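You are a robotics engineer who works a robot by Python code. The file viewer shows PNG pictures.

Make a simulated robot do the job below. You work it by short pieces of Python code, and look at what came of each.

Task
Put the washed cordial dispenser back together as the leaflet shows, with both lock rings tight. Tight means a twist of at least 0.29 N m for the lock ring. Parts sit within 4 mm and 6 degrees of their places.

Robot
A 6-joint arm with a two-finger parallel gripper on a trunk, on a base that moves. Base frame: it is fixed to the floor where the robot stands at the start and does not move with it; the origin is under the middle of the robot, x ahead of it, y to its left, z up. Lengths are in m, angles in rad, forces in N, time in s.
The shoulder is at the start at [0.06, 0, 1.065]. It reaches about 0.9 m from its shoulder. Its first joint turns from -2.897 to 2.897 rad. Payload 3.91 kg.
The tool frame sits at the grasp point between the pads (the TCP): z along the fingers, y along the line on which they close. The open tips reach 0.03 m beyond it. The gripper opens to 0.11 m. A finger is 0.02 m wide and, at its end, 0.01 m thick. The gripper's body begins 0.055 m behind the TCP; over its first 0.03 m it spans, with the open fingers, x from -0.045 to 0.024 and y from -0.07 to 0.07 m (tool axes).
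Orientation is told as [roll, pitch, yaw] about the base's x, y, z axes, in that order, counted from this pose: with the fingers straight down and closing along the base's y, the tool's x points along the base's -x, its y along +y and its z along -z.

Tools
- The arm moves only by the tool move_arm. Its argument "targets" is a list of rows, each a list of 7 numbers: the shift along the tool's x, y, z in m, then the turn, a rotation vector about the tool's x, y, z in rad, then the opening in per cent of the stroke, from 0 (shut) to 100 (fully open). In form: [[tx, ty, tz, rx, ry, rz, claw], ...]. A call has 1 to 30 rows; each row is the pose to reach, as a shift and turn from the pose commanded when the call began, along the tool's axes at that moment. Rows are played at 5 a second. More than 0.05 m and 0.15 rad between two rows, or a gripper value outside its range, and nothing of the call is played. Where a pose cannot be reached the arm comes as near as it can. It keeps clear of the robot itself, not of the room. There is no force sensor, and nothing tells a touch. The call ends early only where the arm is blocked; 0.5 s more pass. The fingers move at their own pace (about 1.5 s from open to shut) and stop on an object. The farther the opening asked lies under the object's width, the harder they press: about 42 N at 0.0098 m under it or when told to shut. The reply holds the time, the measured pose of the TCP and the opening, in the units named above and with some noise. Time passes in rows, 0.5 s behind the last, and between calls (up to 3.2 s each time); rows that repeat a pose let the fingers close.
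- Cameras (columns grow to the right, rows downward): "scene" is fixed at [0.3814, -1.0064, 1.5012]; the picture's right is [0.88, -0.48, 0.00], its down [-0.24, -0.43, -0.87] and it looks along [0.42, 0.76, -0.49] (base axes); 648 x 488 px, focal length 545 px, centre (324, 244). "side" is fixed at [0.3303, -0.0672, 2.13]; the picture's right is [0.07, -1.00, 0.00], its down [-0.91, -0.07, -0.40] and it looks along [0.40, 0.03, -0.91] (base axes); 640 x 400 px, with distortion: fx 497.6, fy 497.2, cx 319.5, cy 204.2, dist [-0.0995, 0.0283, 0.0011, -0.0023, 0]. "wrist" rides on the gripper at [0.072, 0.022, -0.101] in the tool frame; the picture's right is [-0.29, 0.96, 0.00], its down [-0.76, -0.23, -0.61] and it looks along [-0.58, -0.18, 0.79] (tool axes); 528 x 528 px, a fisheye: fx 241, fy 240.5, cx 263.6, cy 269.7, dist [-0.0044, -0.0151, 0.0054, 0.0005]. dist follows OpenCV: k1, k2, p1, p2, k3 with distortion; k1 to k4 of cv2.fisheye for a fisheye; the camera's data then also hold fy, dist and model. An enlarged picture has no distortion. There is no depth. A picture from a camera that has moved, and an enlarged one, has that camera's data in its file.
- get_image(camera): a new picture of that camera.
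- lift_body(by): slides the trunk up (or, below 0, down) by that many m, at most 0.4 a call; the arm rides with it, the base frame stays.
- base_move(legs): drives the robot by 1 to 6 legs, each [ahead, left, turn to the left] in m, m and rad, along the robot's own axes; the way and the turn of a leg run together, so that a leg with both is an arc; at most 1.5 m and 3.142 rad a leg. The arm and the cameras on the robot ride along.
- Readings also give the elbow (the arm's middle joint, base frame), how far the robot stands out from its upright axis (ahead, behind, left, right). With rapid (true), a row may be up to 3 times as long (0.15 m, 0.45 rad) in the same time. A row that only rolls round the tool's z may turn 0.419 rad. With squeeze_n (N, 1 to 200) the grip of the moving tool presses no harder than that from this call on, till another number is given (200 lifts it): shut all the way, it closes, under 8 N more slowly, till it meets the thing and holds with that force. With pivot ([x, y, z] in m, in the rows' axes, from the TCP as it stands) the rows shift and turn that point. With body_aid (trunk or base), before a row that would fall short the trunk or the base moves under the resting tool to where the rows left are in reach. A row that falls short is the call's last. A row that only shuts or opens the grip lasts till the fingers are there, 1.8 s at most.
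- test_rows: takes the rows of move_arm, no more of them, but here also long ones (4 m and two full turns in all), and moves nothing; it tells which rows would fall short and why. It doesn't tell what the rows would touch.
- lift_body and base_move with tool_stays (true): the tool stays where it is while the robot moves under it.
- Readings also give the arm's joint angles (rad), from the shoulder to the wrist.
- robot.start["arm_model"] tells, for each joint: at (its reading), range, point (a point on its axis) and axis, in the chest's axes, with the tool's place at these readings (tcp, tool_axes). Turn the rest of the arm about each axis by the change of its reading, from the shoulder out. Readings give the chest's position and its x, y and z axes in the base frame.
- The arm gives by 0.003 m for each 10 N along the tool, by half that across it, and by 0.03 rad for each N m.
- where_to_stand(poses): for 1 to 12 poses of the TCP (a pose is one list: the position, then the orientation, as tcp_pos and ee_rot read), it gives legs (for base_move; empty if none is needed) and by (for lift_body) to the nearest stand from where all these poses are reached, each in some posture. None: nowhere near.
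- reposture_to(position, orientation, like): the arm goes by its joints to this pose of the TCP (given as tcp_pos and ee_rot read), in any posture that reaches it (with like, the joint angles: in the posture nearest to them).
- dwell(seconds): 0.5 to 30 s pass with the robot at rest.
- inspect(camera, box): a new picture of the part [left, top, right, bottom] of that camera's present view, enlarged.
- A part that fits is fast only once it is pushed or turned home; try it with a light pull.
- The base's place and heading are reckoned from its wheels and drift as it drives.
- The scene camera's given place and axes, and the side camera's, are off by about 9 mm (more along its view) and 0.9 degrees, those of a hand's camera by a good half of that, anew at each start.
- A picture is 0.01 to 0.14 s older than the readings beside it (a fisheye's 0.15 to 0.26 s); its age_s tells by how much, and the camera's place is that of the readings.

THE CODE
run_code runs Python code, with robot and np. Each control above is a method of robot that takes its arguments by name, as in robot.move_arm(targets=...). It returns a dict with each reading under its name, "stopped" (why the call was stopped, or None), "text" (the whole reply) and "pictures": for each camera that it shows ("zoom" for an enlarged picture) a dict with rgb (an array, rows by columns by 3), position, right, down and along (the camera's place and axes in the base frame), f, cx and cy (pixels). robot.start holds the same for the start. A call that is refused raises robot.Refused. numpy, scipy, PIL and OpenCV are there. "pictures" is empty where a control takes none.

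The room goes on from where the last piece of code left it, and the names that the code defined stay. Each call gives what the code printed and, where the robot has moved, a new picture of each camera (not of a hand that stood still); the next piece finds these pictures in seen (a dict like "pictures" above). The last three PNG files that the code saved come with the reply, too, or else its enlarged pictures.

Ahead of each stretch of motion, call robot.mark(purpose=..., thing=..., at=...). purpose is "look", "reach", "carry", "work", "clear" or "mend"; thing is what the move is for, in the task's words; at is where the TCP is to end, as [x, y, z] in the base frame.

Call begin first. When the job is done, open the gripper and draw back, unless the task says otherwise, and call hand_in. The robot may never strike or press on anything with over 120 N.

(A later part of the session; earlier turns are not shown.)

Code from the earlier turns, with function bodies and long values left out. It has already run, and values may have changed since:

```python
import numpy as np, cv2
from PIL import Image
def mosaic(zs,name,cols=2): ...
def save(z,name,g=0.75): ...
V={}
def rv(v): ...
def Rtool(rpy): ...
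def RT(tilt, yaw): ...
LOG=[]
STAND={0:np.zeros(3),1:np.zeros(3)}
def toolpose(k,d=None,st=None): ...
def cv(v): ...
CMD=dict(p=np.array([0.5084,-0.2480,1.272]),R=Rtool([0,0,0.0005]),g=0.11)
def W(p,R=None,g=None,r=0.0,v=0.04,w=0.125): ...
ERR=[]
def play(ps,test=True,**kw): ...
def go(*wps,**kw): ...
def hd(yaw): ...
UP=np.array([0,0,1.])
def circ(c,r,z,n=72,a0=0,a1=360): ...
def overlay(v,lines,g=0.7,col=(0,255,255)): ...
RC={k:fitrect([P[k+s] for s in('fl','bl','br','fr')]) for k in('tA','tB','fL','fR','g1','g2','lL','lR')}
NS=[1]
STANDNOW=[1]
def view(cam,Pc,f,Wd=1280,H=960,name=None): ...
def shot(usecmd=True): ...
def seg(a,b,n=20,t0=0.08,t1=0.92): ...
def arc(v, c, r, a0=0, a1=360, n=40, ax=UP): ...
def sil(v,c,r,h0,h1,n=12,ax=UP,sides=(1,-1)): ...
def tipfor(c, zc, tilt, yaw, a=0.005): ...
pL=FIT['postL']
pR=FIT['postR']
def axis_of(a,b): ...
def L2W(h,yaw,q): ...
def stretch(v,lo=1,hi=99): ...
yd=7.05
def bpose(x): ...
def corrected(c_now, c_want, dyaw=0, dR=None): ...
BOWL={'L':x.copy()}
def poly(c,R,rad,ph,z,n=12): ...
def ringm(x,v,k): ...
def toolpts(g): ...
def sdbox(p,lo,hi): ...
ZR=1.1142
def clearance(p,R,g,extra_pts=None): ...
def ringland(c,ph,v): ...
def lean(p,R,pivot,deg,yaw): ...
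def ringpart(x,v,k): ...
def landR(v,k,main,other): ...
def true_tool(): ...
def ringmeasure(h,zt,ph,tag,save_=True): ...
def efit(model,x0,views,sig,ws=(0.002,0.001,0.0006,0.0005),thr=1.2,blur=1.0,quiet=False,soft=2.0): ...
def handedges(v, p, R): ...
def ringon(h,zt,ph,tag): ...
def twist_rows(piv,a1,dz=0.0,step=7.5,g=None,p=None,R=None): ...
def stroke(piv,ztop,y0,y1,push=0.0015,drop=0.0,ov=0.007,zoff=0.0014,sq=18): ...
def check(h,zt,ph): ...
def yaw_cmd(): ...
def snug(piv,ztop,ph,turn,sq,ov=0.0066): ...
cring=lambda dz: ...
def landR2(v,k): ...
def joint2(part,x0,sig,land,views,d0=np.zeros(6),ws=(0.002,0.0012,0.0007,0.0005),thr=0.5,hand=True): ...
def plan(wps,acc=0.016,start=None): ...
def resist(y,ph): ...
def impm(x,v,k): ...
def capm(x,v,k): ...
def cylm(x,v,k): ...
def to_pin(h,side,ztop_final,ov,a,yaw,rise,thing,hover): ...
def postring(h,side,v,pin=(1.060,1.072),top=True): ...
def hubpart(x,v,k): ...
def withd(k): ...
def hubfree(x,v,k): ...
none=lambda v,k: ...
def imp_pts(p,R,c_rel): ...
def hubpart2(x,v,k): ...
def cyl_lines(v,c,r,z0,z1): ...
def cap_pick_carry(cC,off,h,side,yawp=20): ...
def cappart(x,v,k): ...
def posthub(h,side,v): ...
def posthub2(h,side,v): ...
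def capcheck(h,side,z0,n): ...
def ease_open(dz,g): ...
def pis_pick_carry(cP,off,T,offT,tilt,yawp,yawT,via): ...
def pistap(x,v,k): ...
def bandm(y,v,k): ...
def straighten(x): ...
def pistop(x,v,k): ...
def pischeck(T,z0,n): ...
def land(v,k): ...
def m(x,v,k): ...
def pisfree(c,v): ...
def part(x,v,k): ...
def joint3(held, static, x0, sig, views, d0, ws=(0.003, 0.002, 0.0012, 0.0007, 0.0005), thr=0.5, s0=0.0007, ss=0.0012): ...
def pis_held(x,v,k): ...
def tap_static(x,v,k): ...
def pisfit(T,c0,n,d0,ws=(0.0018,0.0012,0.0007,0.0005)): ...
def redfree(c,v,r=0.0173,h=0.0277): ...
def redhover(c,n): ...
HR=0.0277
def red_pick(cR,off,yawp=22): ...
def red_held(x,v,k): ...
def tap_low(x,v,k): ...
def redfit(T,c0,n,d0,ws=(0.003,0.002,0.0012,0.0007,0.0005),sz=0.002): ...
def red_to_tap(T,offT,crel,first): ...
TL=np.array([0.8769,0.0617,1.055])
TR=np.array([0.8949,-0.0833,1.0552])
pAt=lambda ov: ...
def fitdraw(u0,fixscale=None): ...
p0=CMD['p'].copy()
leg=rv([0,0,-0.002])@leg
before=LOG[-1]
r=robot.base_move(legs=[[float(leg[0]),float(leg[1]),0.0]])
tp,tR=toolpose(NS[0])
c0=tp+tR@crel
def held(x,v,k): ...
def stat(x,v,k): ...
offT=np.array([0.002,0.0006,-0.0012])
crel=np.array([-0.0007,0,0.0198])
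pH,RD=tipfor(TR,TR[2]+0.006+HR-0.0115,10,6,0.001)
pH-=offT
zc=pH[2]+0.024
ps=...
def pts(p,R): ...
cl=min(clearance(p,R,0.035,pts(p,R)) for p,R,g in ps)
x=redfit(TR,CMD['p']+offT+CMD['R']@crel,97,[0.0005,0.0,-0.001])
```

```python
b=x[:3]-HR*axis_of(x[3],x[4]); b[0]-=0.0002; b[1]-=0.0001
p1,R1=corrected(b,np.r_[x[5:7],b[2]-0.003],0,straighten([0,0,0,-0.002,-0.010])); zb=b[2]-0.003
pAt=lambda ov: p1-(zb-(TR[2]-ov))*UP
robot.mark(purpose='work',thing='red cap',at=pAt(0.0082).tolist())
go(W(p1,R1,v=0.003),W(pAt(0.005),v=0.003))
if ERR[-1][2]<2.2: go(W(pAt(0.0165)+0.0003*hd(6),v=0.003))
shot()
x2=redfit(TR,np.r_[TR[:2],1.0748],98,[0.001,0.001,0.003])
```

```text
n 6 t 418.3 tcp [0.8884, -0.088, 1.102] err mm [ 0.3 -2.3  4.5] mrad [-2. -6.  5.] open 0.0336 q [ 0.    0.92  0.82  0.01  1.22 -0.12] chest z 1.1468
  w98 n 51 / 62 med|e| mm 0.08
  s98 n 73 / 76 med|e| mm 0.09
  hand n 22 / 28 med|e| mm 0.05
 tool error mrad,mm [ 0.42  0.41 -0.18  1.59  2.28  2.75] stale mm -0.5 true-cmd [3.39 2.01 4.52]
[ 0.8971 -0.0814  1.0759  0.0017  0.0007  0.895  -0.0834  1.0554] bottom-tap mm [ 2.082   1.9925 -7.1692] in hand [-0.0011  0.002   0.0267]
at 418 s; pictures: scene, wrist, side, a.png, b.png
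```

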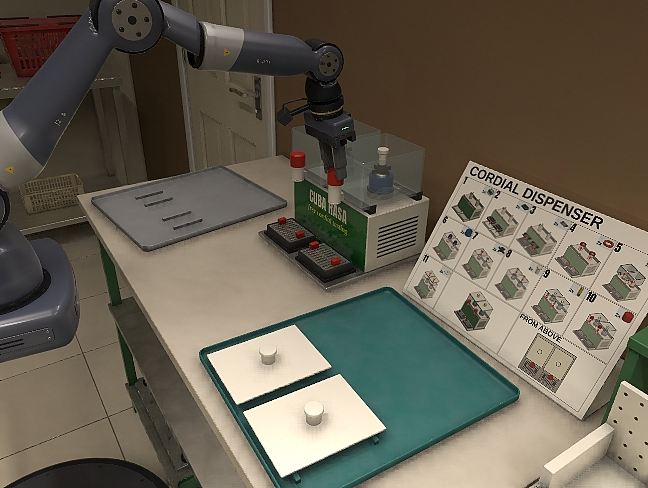

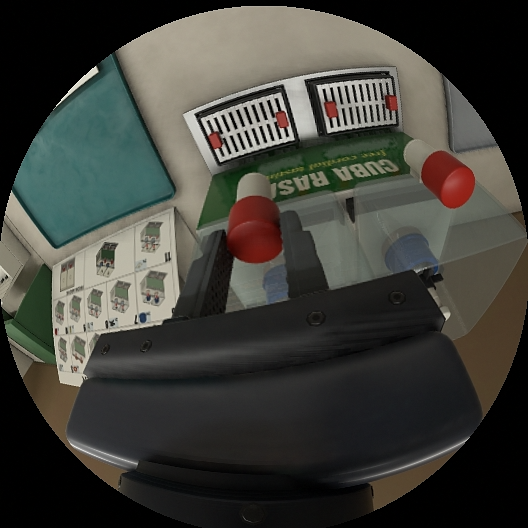

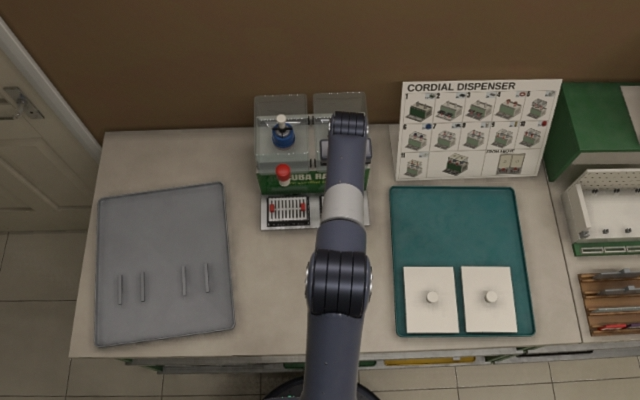

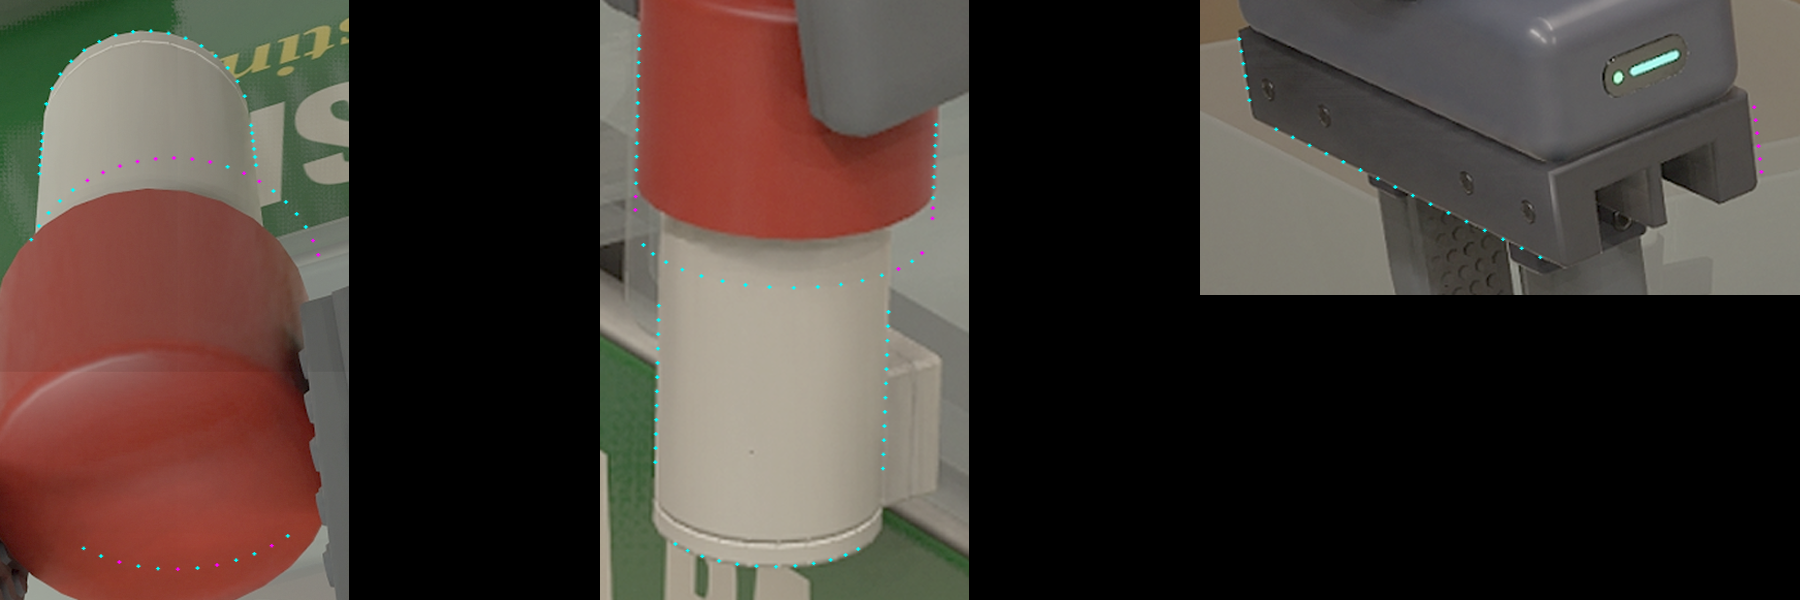

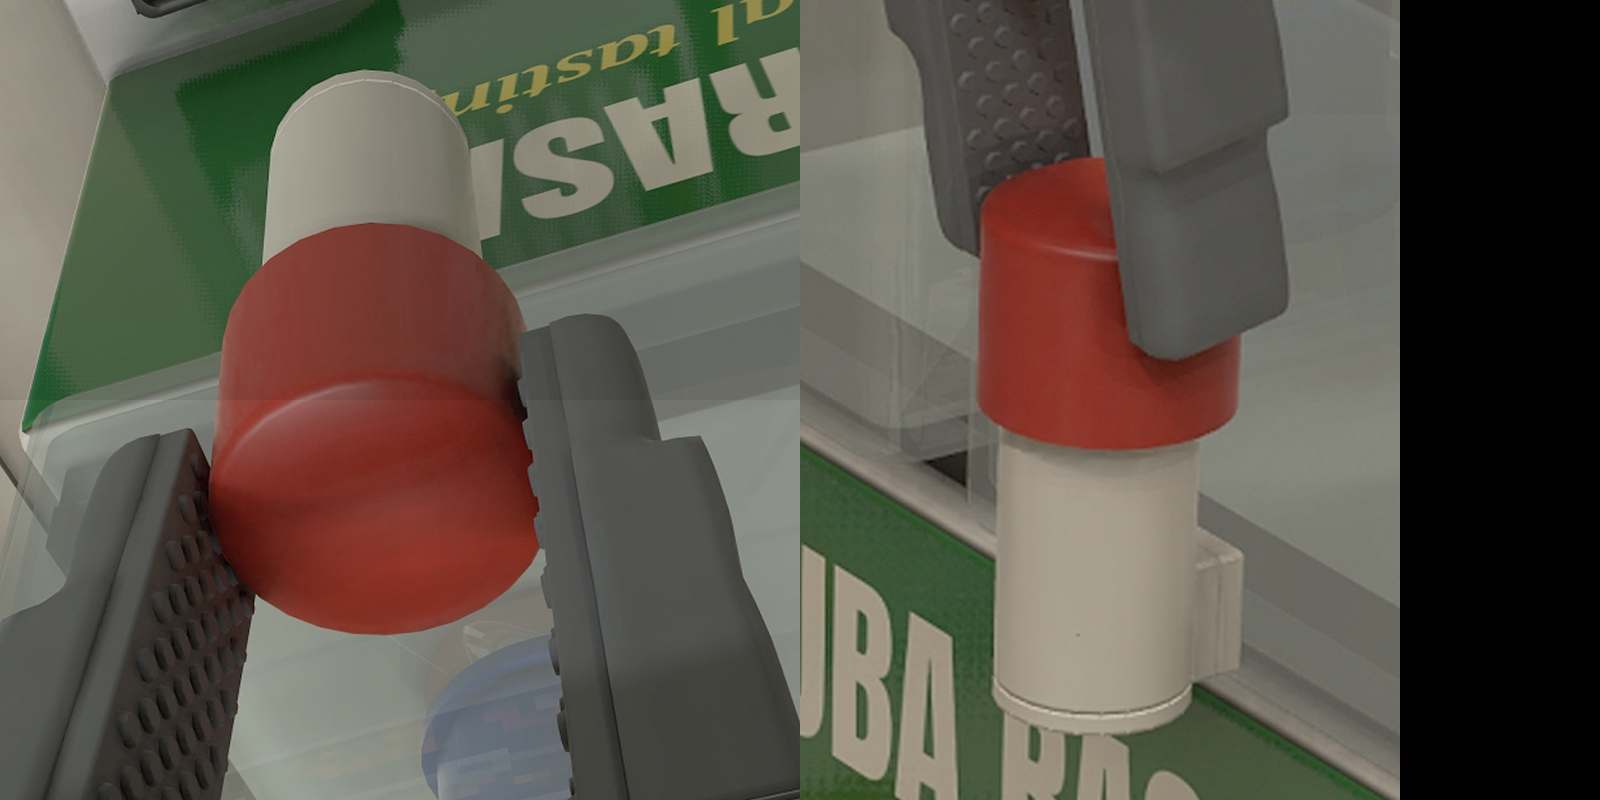

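```python
x2=redfit(TR,np.r_[TR[:2]+[0.0008,0],TR[2]+HR],98,[0.0015,0.0022,0.0027],ws=(0.002,0.0012,0.0007,0.0005))
```

```text
w98 n 62 / 62 med|e| mm 0.04
  s98 n 74 / 76 med|e| mm 0.09
  hand n 22 / 28 med|e| mm 0.14
 tool error mrad,mm [ 0.24  1.14 -0.17  1.55  2.36  2.6 ] stale mm -0.1 true-cmd [3.35 2.08 4.37]
[ 0.8959 -0.0835  1.083  -0.0044 -0.0055  0.895  -0.0833  1.0554] bottom-tap mm [ 1.0787  0.0305 -0.0652] in hand [-0.0011 -0.0001  0.0194]
at 418 s; pictures: a.png, b.png
```

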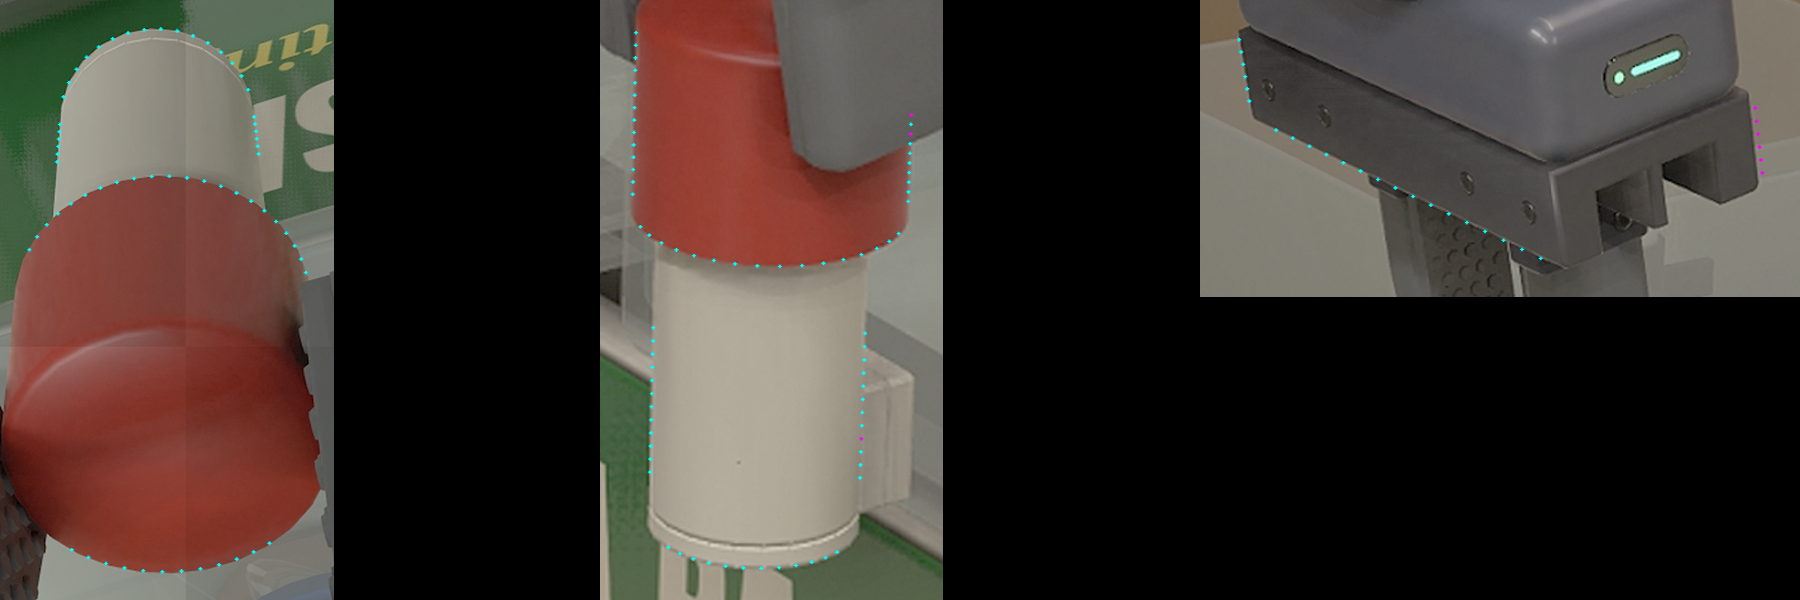

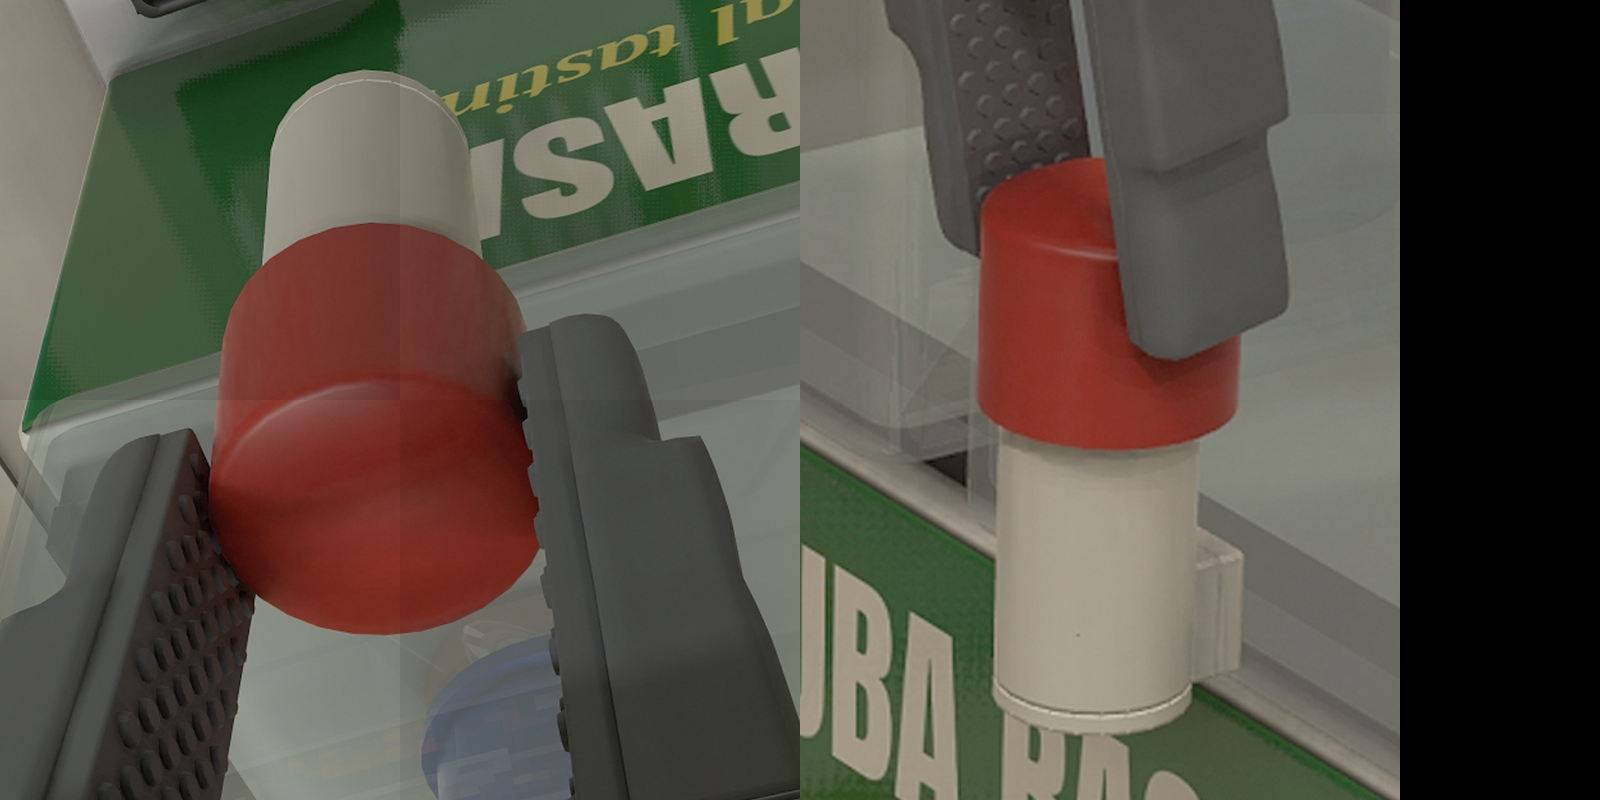

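```python
p1=p1+np.array([-0.0009,0,0])
robot.mark(purpose='mend',thing='red cap',at=pAt(0.005).tolist())
go(W(pAt(-0.0007),v=0.003),W(pAt(0.0045),v=0.002))
if ERR[-1][2]<2.2:
    robot.mark(purpose='work',thing='red cap',at=pAt(0.0082).tolist())
    go(W(pAt(0.0165)+0.0003*hd(6),v=0.003))
shot()
x2=redfit(TR,np.r_[TR[:2],CMD['p'][2]+ERR[-1][2]/1000-0.0193],99,[0.0012,0.0022,0.003])
```

```text
n 5 t 419.6 tcp [0.8889, -0.0884, 1.0989] err mm [ 1.7 -2.7  0.9] mrad [-1. -3.  6.] open 0.0336 q [ 0.    0.92  0.83  0.01  1.22 -0.12] chest z 1.1461
n 6 t 420.9 tcp [0.8869, -0.0868, 1.0934] err mm [-0.6 -1.1  7.4] mrad [ 2. -8.  5.] open 0.0336 q [ 0.    0.92  0.84  0.01  1.2  -0.12] chest z 1.1457
  w99 n 62 / 62 med|e| mm 0.03
  s99 n 76 / 76 med|e| mm 0.08
  hand n 23 / 28 med|e| mm 0.10
 tool error mrad,mm [-0.08  0.69 -0.07  1.06  2.09  4.51] stale mm 0.1 true-cmd [2.59 1.97 7.64]
[ 0.8947 -0.0834  1.0747 -0.0056 -0.0063  0.895  -0.0833  1.0553] bottom-tap mm [-0.1436  0.026  -8.3145] in hand [-0.0011 -0.0001  0.0195]
at 421 s; pictures: scene, wrist, side, a.png, b.png
```

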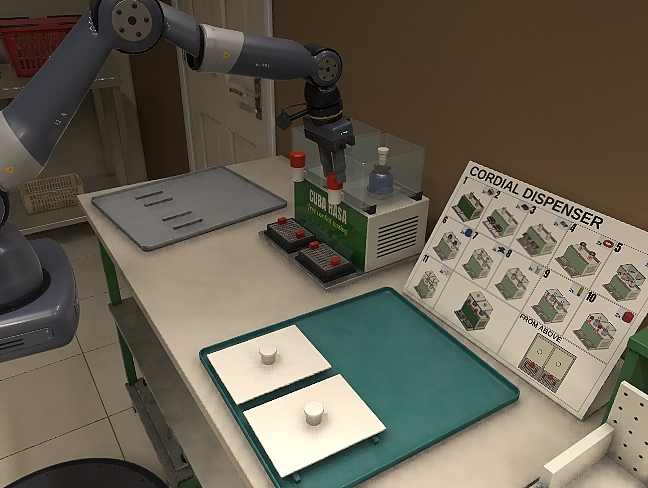

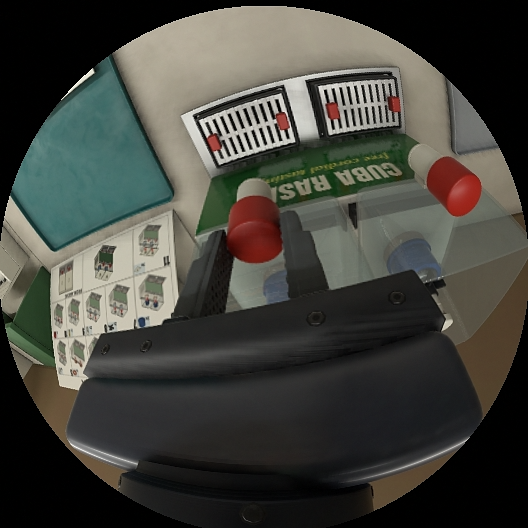

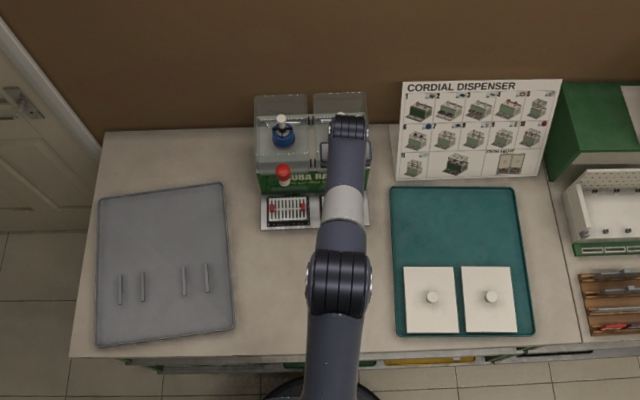

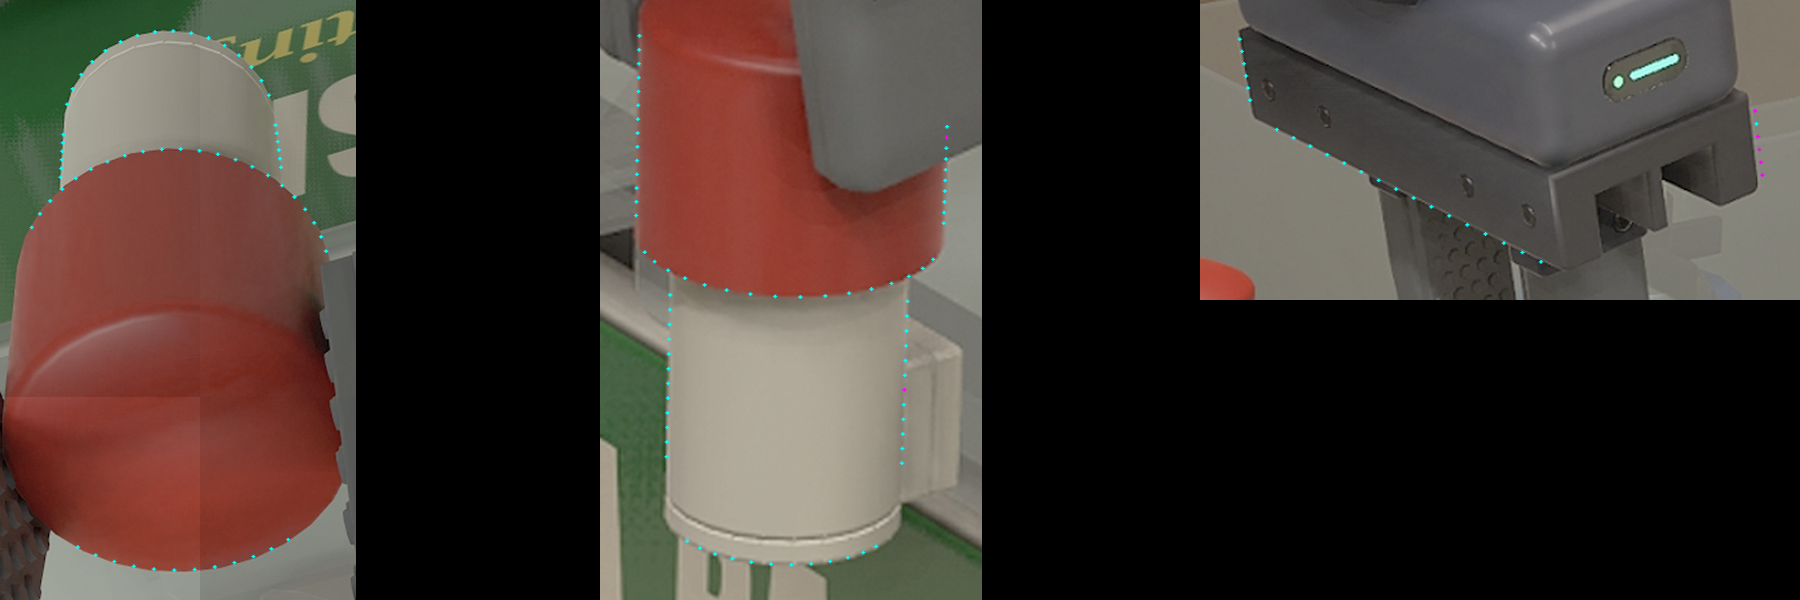

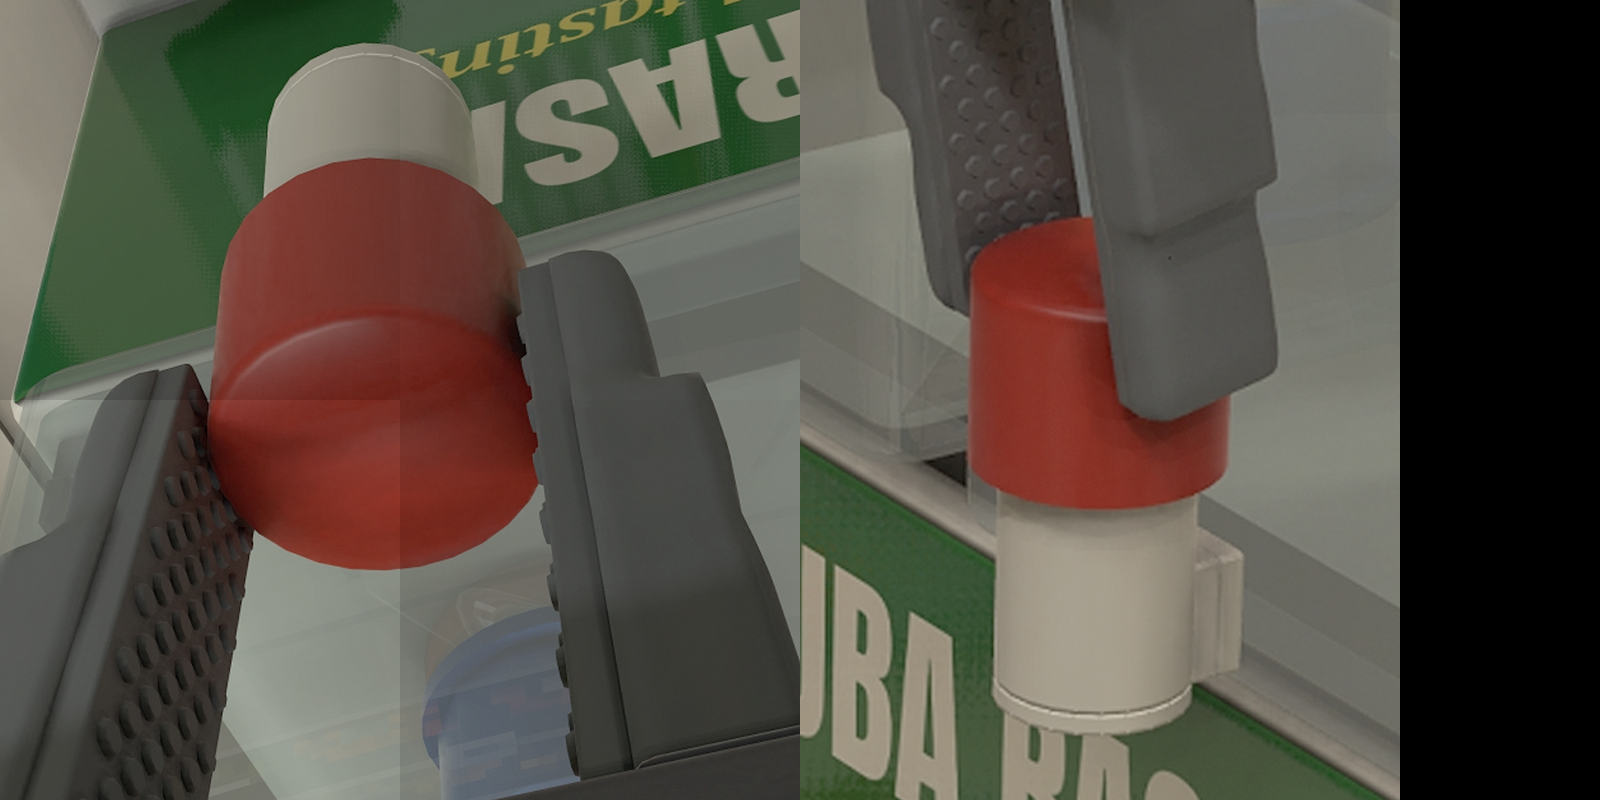

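```python
print(RC['lL'],RC['lR'],BOWL)
lL=np.array([0.6407,-0.3298,0.8696]); lR=np.array([0.6519,-0.4816,0.8696])
view('scene',lL,3270*1.3,1100,760,'sLL'); view('scene',lR,3270*1.15,1100,760,'sLR'); view('side',(lL+lR)/2,3000*1.3,1100,700,'tLL')
save(V['sLL'],'a.png',1.0); save(V['sLR'],'b.png',1.0); save(V['tLL'],'c.png',1.0)
```

```text
(array([ 0.6406, -0.3306,  0.869 ]), np.float64(3.7336684083629113), np.float64(0.17092758568853053), np.float64(0.13140252779901615)) (array([ 0.6517, -0.4822,  0.8689]), np.float64(2.833567060328685), np.float64(0.17097376234869904), np.float64(0.131296934545484)) {'L': array([ 1.0012,  0.0768,  1.0097, -0.0038, -0.0032,  7.0062,  0.0649, -0.1033,  0.0634,  0.1044,  0.0043]), 'R': array([ 1.0194, -0.067 ,  1.0099,  0.0032, -0.0048,  7.1884,  0.0668, -0.1031,  0.0633,  0.1044,  0.0075])}
at 421 s; pictures: a.png, b.png, c.png
```

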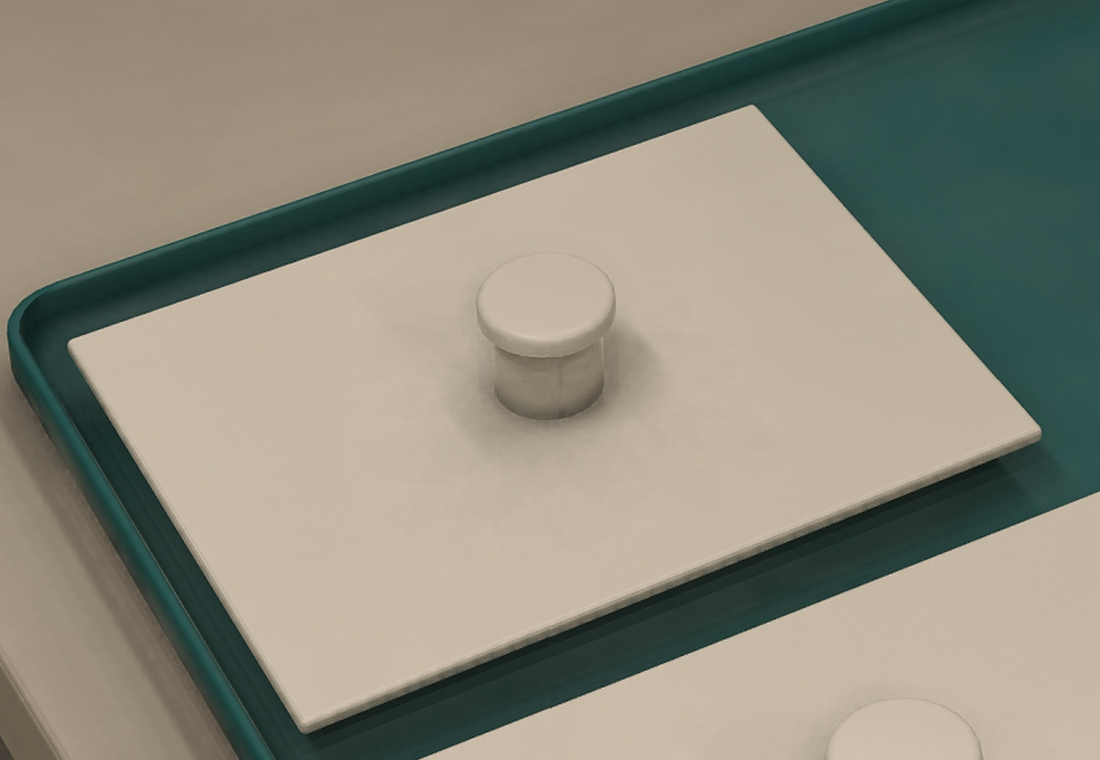

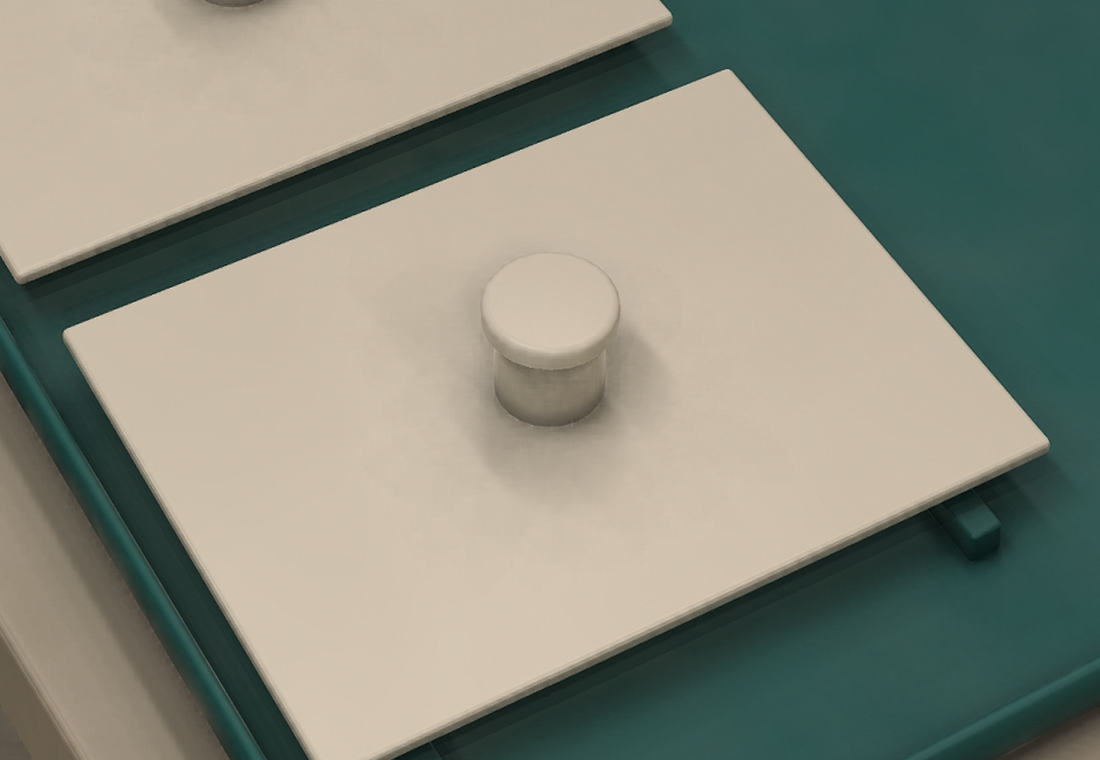

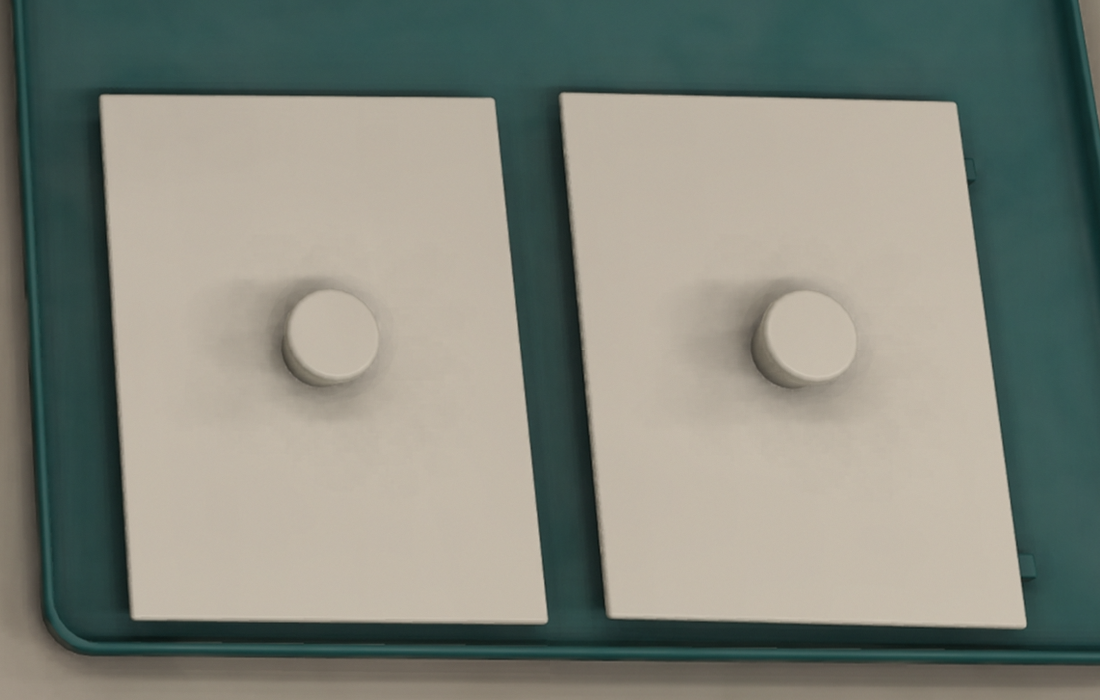

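```python
LX,LY,LT=0.171,0.1314,0.003
def lidR(x): return rv([x[4],x[5],0])@rv([0,0,np.radians(x[3])])
def lid_edges(x,v,which='fblr',n=16,lx=None,ly=None,t0=0.06,t1=0.94):
    # outer silhouette of the plate: lower edge on sides that face the camera, upper edge on the others
    c=x[:3]; R=lidR(x); q=R.T@(v['position']-c); a=(lx or LX)/2; b=(ly or LY)/2; L=[]
    for ch,(A,B,nrm,d) in dict(f=((-a,-b),(-a,b),(-1,0),a),b=((a,-b),(a,b),(1,0),a),l=((-a,b),(a,b),(0,1),b),r=((-a,-b),(a,-b),(0,-1),b)).items():
        if ch in which:
            s=q[:2]@np.array(nrm)-d; z=-LT if s>0 else 0.0; rr=0.0008; u=np.array([abs(q[2]),abs(s)])/np.hypot(q[2],s)
            ins=rr*(1-u[0]); dz=rr*(1-u[1])*(1 if s>0 else -1)
            L.append(seg(c+R@np.r_[np.array(A)-ins*np.array(nrm),z+dz],c+R@np.r_[np.array(B)-ins*np.array(nrm),z+dz],n,t0,t1))
    return np.concatenate(L)
def knob(c,ax,v,rh=0.015,H=0.027,hh=0.005,rs=0.012):
    if v['cam']=='side': return arc(v,c+(H-0.001)*ax,rh-0.0002,100,260,16,ax)
    return np.concatenate([arc(v,c+(H-0.001)*ax,rh-0.0003,100,260,16,ax),arc(v,c+(H-hh)*ax,rh-0.0001,-60,60,12,ax),arc(v,c,rs,-70,70,12,ax)])
LID={}
for nm,c,yw,vs_ in(('L',lL,3.75,['sLL','tLL']),('R',lR,2.85,['sLR','tLL'])):
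    def m(x,v,k): return np.concatenate([lid_edges(np.r_[x[:4],0,0],v,lx=x[4],ly=x[5],t0=0.12),knob(x[:3]+[x[10],x[11],0],UP,v,*x[6:10])])
    xl=efit(m,np.r_[c,yw,LX,LY,0.015,0.027,0.005,0.012,0,0],vs_,[0.002,0.002,0.002,1,0.001,0.001,0.001,0.003,0.002,0.001,0.001,0.001],ws=(0.003,0.002,0.001,0.0006)); print(nm,xl); LID[nm]=xl; mosaic(efit.ims,'a%s.png'%nm)
```

```text
sLL n 104 / 104 med|e| mm 0.06
  tLL n 80 / 80 med|e| mm 0.08
L [ 0.6402 -0.3308  0.8693  3.8005  0.1719  0.1319  0.0144  0.0254  0.0056  0.0117 -0.      0.0002]
  sLR n 103 / 104 med|e| mm 0.05
  tLL n 80 / 80 med|e| mm 0.07
R [ 0.6514 -0.4826  0.8692  2.8846  0.172   0.132   0.0145  0.0252  0.0013  0.0118  0.      0.0002]
at 421 s; pictures: aL.png, aR.png
```

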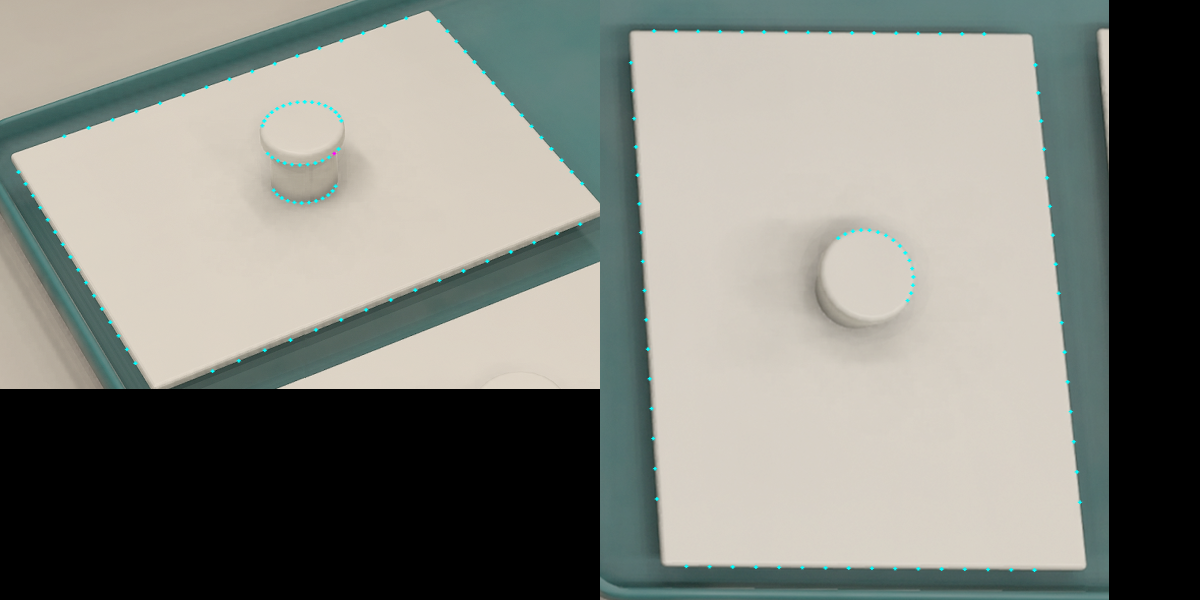

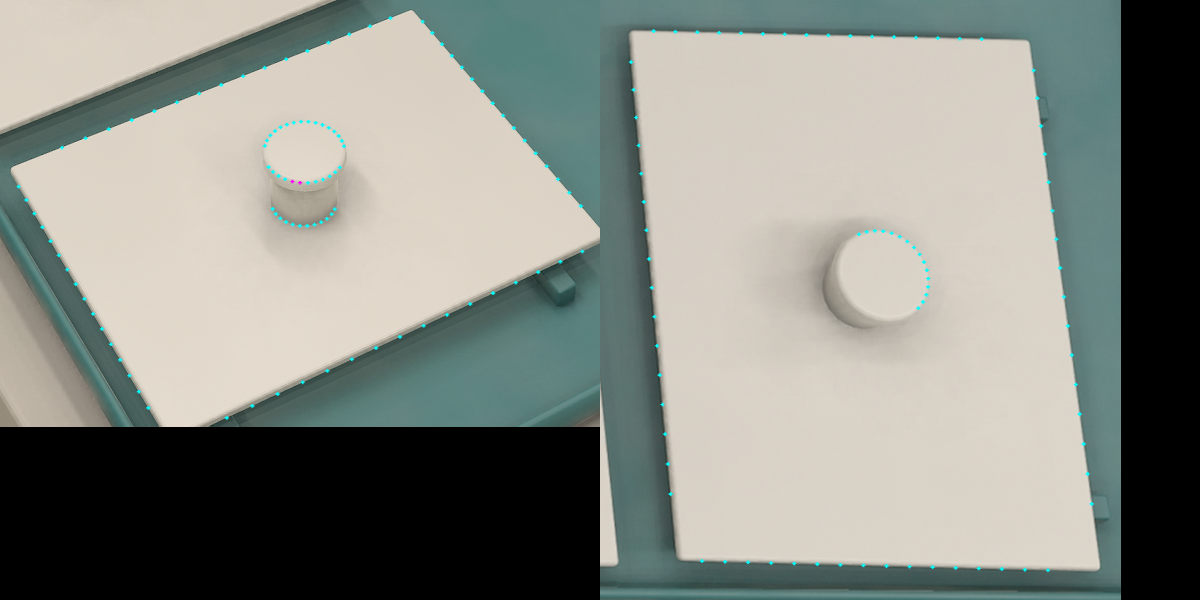

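```python
LX,LY=0.172,0.132; KN=(0.0145,0.0254,0.0056,0.0117)
cK=LID['L'][:3]+KN[1]*UP; offP=np.array([0.0025,0.002,-0.001])
pG,RG=tipfor(cK,cK[2]-0.013,25,2.7,0.004); pG=pG-offP
robot.mark(purpose='clear',thing='red cap',at=(CMD['p']+[-0.05,-0.04,0.04]).tolist())
ease_open(0.009,0.05)
p0=CMD['p'].copy()
ps=plan([W(p0+0.028*UP-0.004*hd(6),v=0.02,r=0.015),W([0.80,-0.14,1.115],RT(14,5),g=0.046,r=0.06),W(pG+0.10*UP+0.012*hd(60),RG,r=0.07),W(pG+0.036*UP,RG,v=0.025),W(pG+0.026*UP,RG,v=0.008)])
print(min(clearance(p,R,g) for p,R,g in ps), len(ps))
play(ps[:5])
robot.mark(purpose='reach',thing='white lid',at=pG.tolist())
play(ps[5:])
STAND[3]=np.array([0.0025,0.002,0.]); shot()
def lidhover(nm,n):
    c=LID[nm][:3]
    view('wrist',c+0.015*UP,1300,800,800,'w%d'%n); view('wrist',c-0.02*hd(3),420,1000,900,'w%dw'%n); view('scene',c,3270*1.2,1100,760,'s%d'%n)
    def stat(x,v,k):
        xl=np.r_[x[:4],0,0]
        if k.endswith('w'): return lid_edges(xl,v,'flr',t0=0.05,t1=0.7)
        if v['cam']=='wrist': return knob(x[:3],UP,v,*KN)
        return np.concatenate([lid_edges(xl,v,'fr'),knob(x[:3],UP,v,*KN)[16:]])
    x=joint3(None,stat,LID[nm][:4],[0.0005,0.0005,0.0003,0.1],['w%d'%n,'w%dw'%n,'s%d'%n],np.r_[0,0,0,0,0,-0.001]); print(x,(x-LID[nm][:4])*1000); mosaic(efit.ims,'a.png',2); return x
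x=lidhover('L',100)
```

```text
n 3 t 421.8 tcp [0.8873, -0.0868, 1.0938] err mm [-0.2 -1.1 -1.2] mrad [5. 2. 4.] open 0.0494 q [ 0.01  0.92  0.83  0.02  1.21 -0.13] chest z 1.1467
(0.0155, 0) 17
n 5 t 423.4 tcp [0.7945, -0.1505, 1.1071] err mm [ 0.2 -0.9 -0.8] mrad [ 3. -1.  4.] open 0.0458 q [ 0.14  0.64  1.31  0.08  0.96 -0.28] chest z 1.1468
n 12 t 426.8 tcp [0.6304, -0.3343, 0.94] err mm [ 1.4 -1.1 -0.1] mrad [-1.  0.  3.] open 0.0458 q [ 0.72  0.78  1.81  0.93  0.38 -1.62] chest z 1.1458
  w100 n 40 / 40 med|e| mm 0.25
  w100w n 48 / 48 med|e| mm 0.06
  s100 n 56 / 56 med|e| mm 0.08
  hand n 12 / 28 med|e| mm 0.20
 tool error mrad,mm [-0.26  0.02  0.85  1.54 -0.7  -1.42] stale mm 0.6 true-cmd [ 4.72  0.74 -1.36]
[ 0.6401 -0.3309  0.8694  3.7364] [ -0.042   -0.0545   0.0727 -64.1352]
at 427 s; pictures: scene, wrist, side, a.png
```

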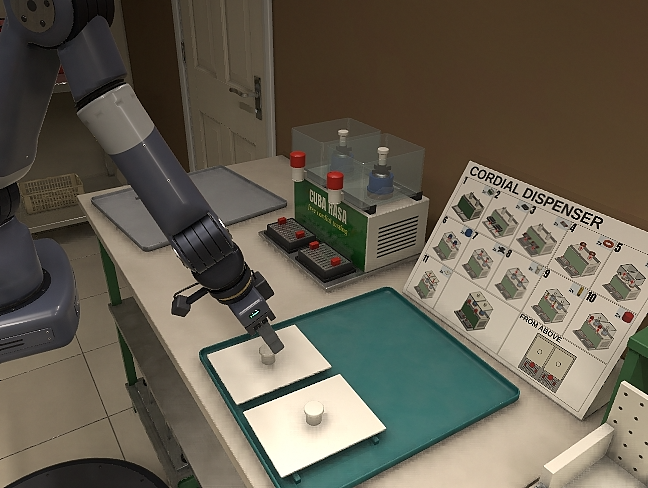

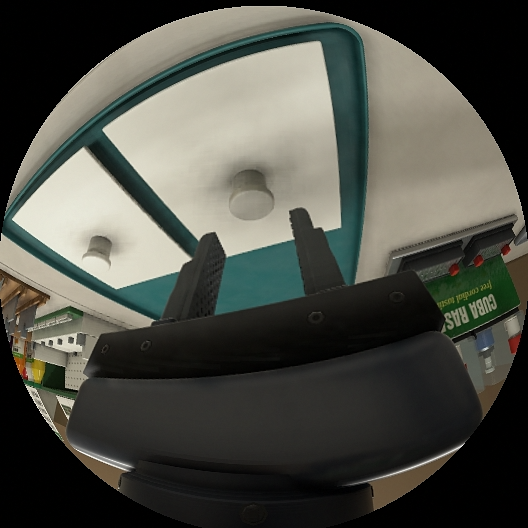

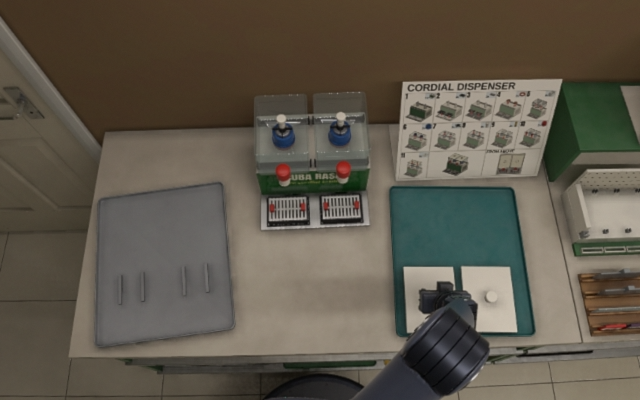

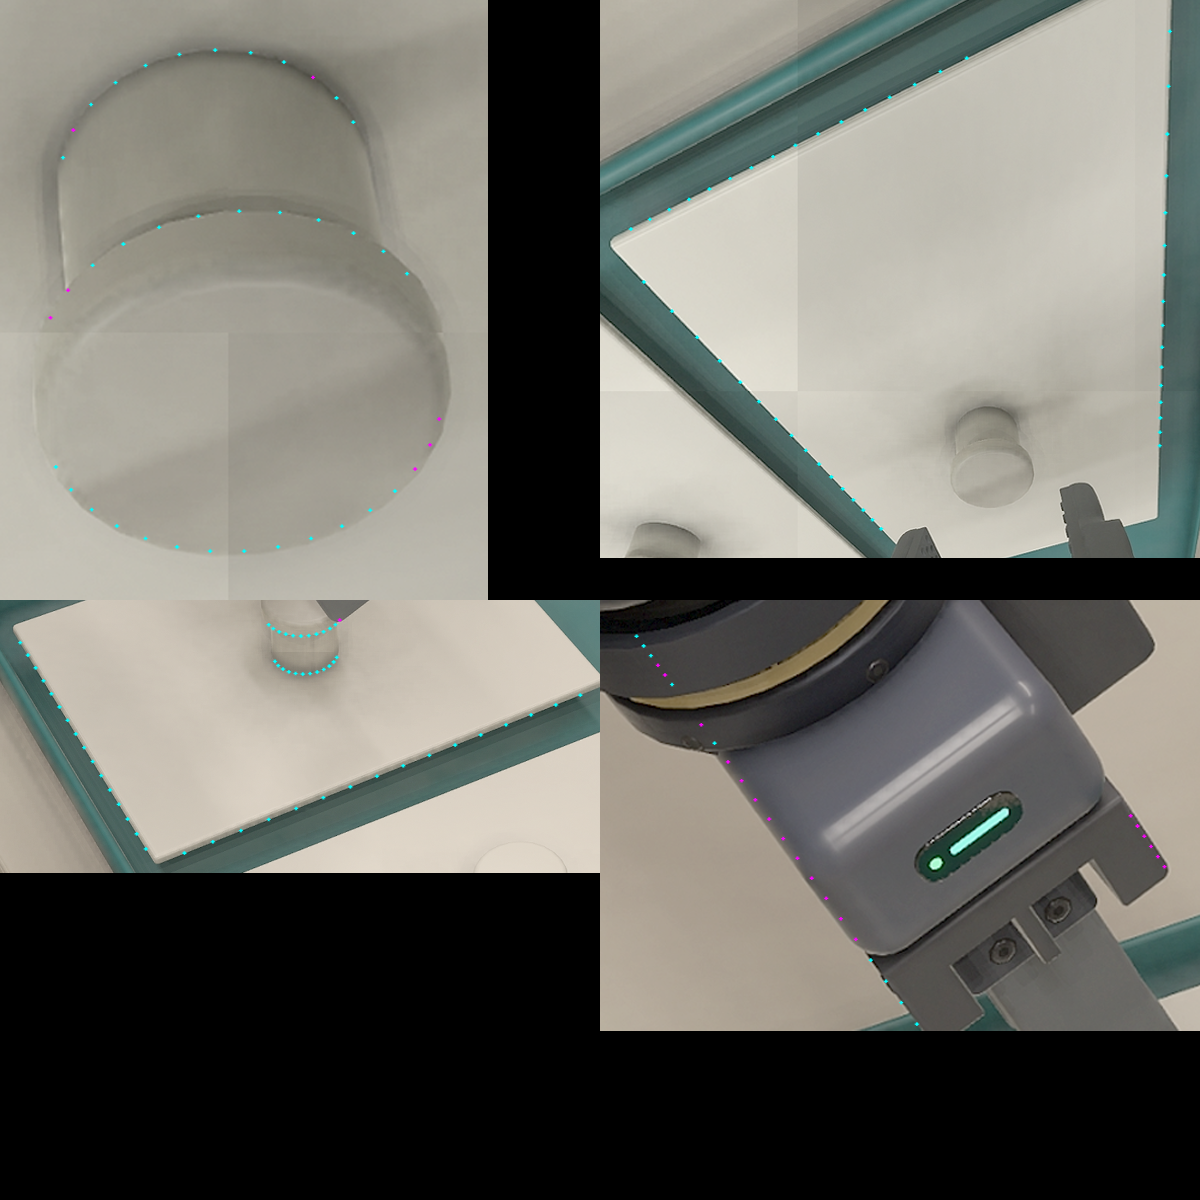

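```python
xK=x.copy(); offK=true_tool()[0]-CMD['p']; RK=true_tool()[1]
cB={s:L2W(h,yd,[-0.02,0,ZR]) for s,h in(('L',pL),('R',pR))}
mid=(cB['L']+cB['R'])/2
view('scene',mid-0.02*UP,3270*1.45,1500,760,'sB'); view('side',mid-0.01*UP,3000*1.5,1400,900,'tB')
def rimlines(h,z=ZR,x0=-0.1035,x1=0.0635,w=0.0635): return L2W(h,yd,[[x0,-w,z],[x0,w,z],[x1,w,z],[x1,-w,z],[x0,-w,z]])
Image.fromarray(overlay(cv(V['sB']),[rimlines(pL),rimlines(pR)],0.8)).save('a.png'); Image.fromarray(overlay(cv(V['tB']),[rimlines(pL),rimlines(pR)],0.8)).save('b.png')
save(stretch(V['tB']),'c.png',1)
```

```text
at 427 s; pictures: a.png, b.png, c.png
```

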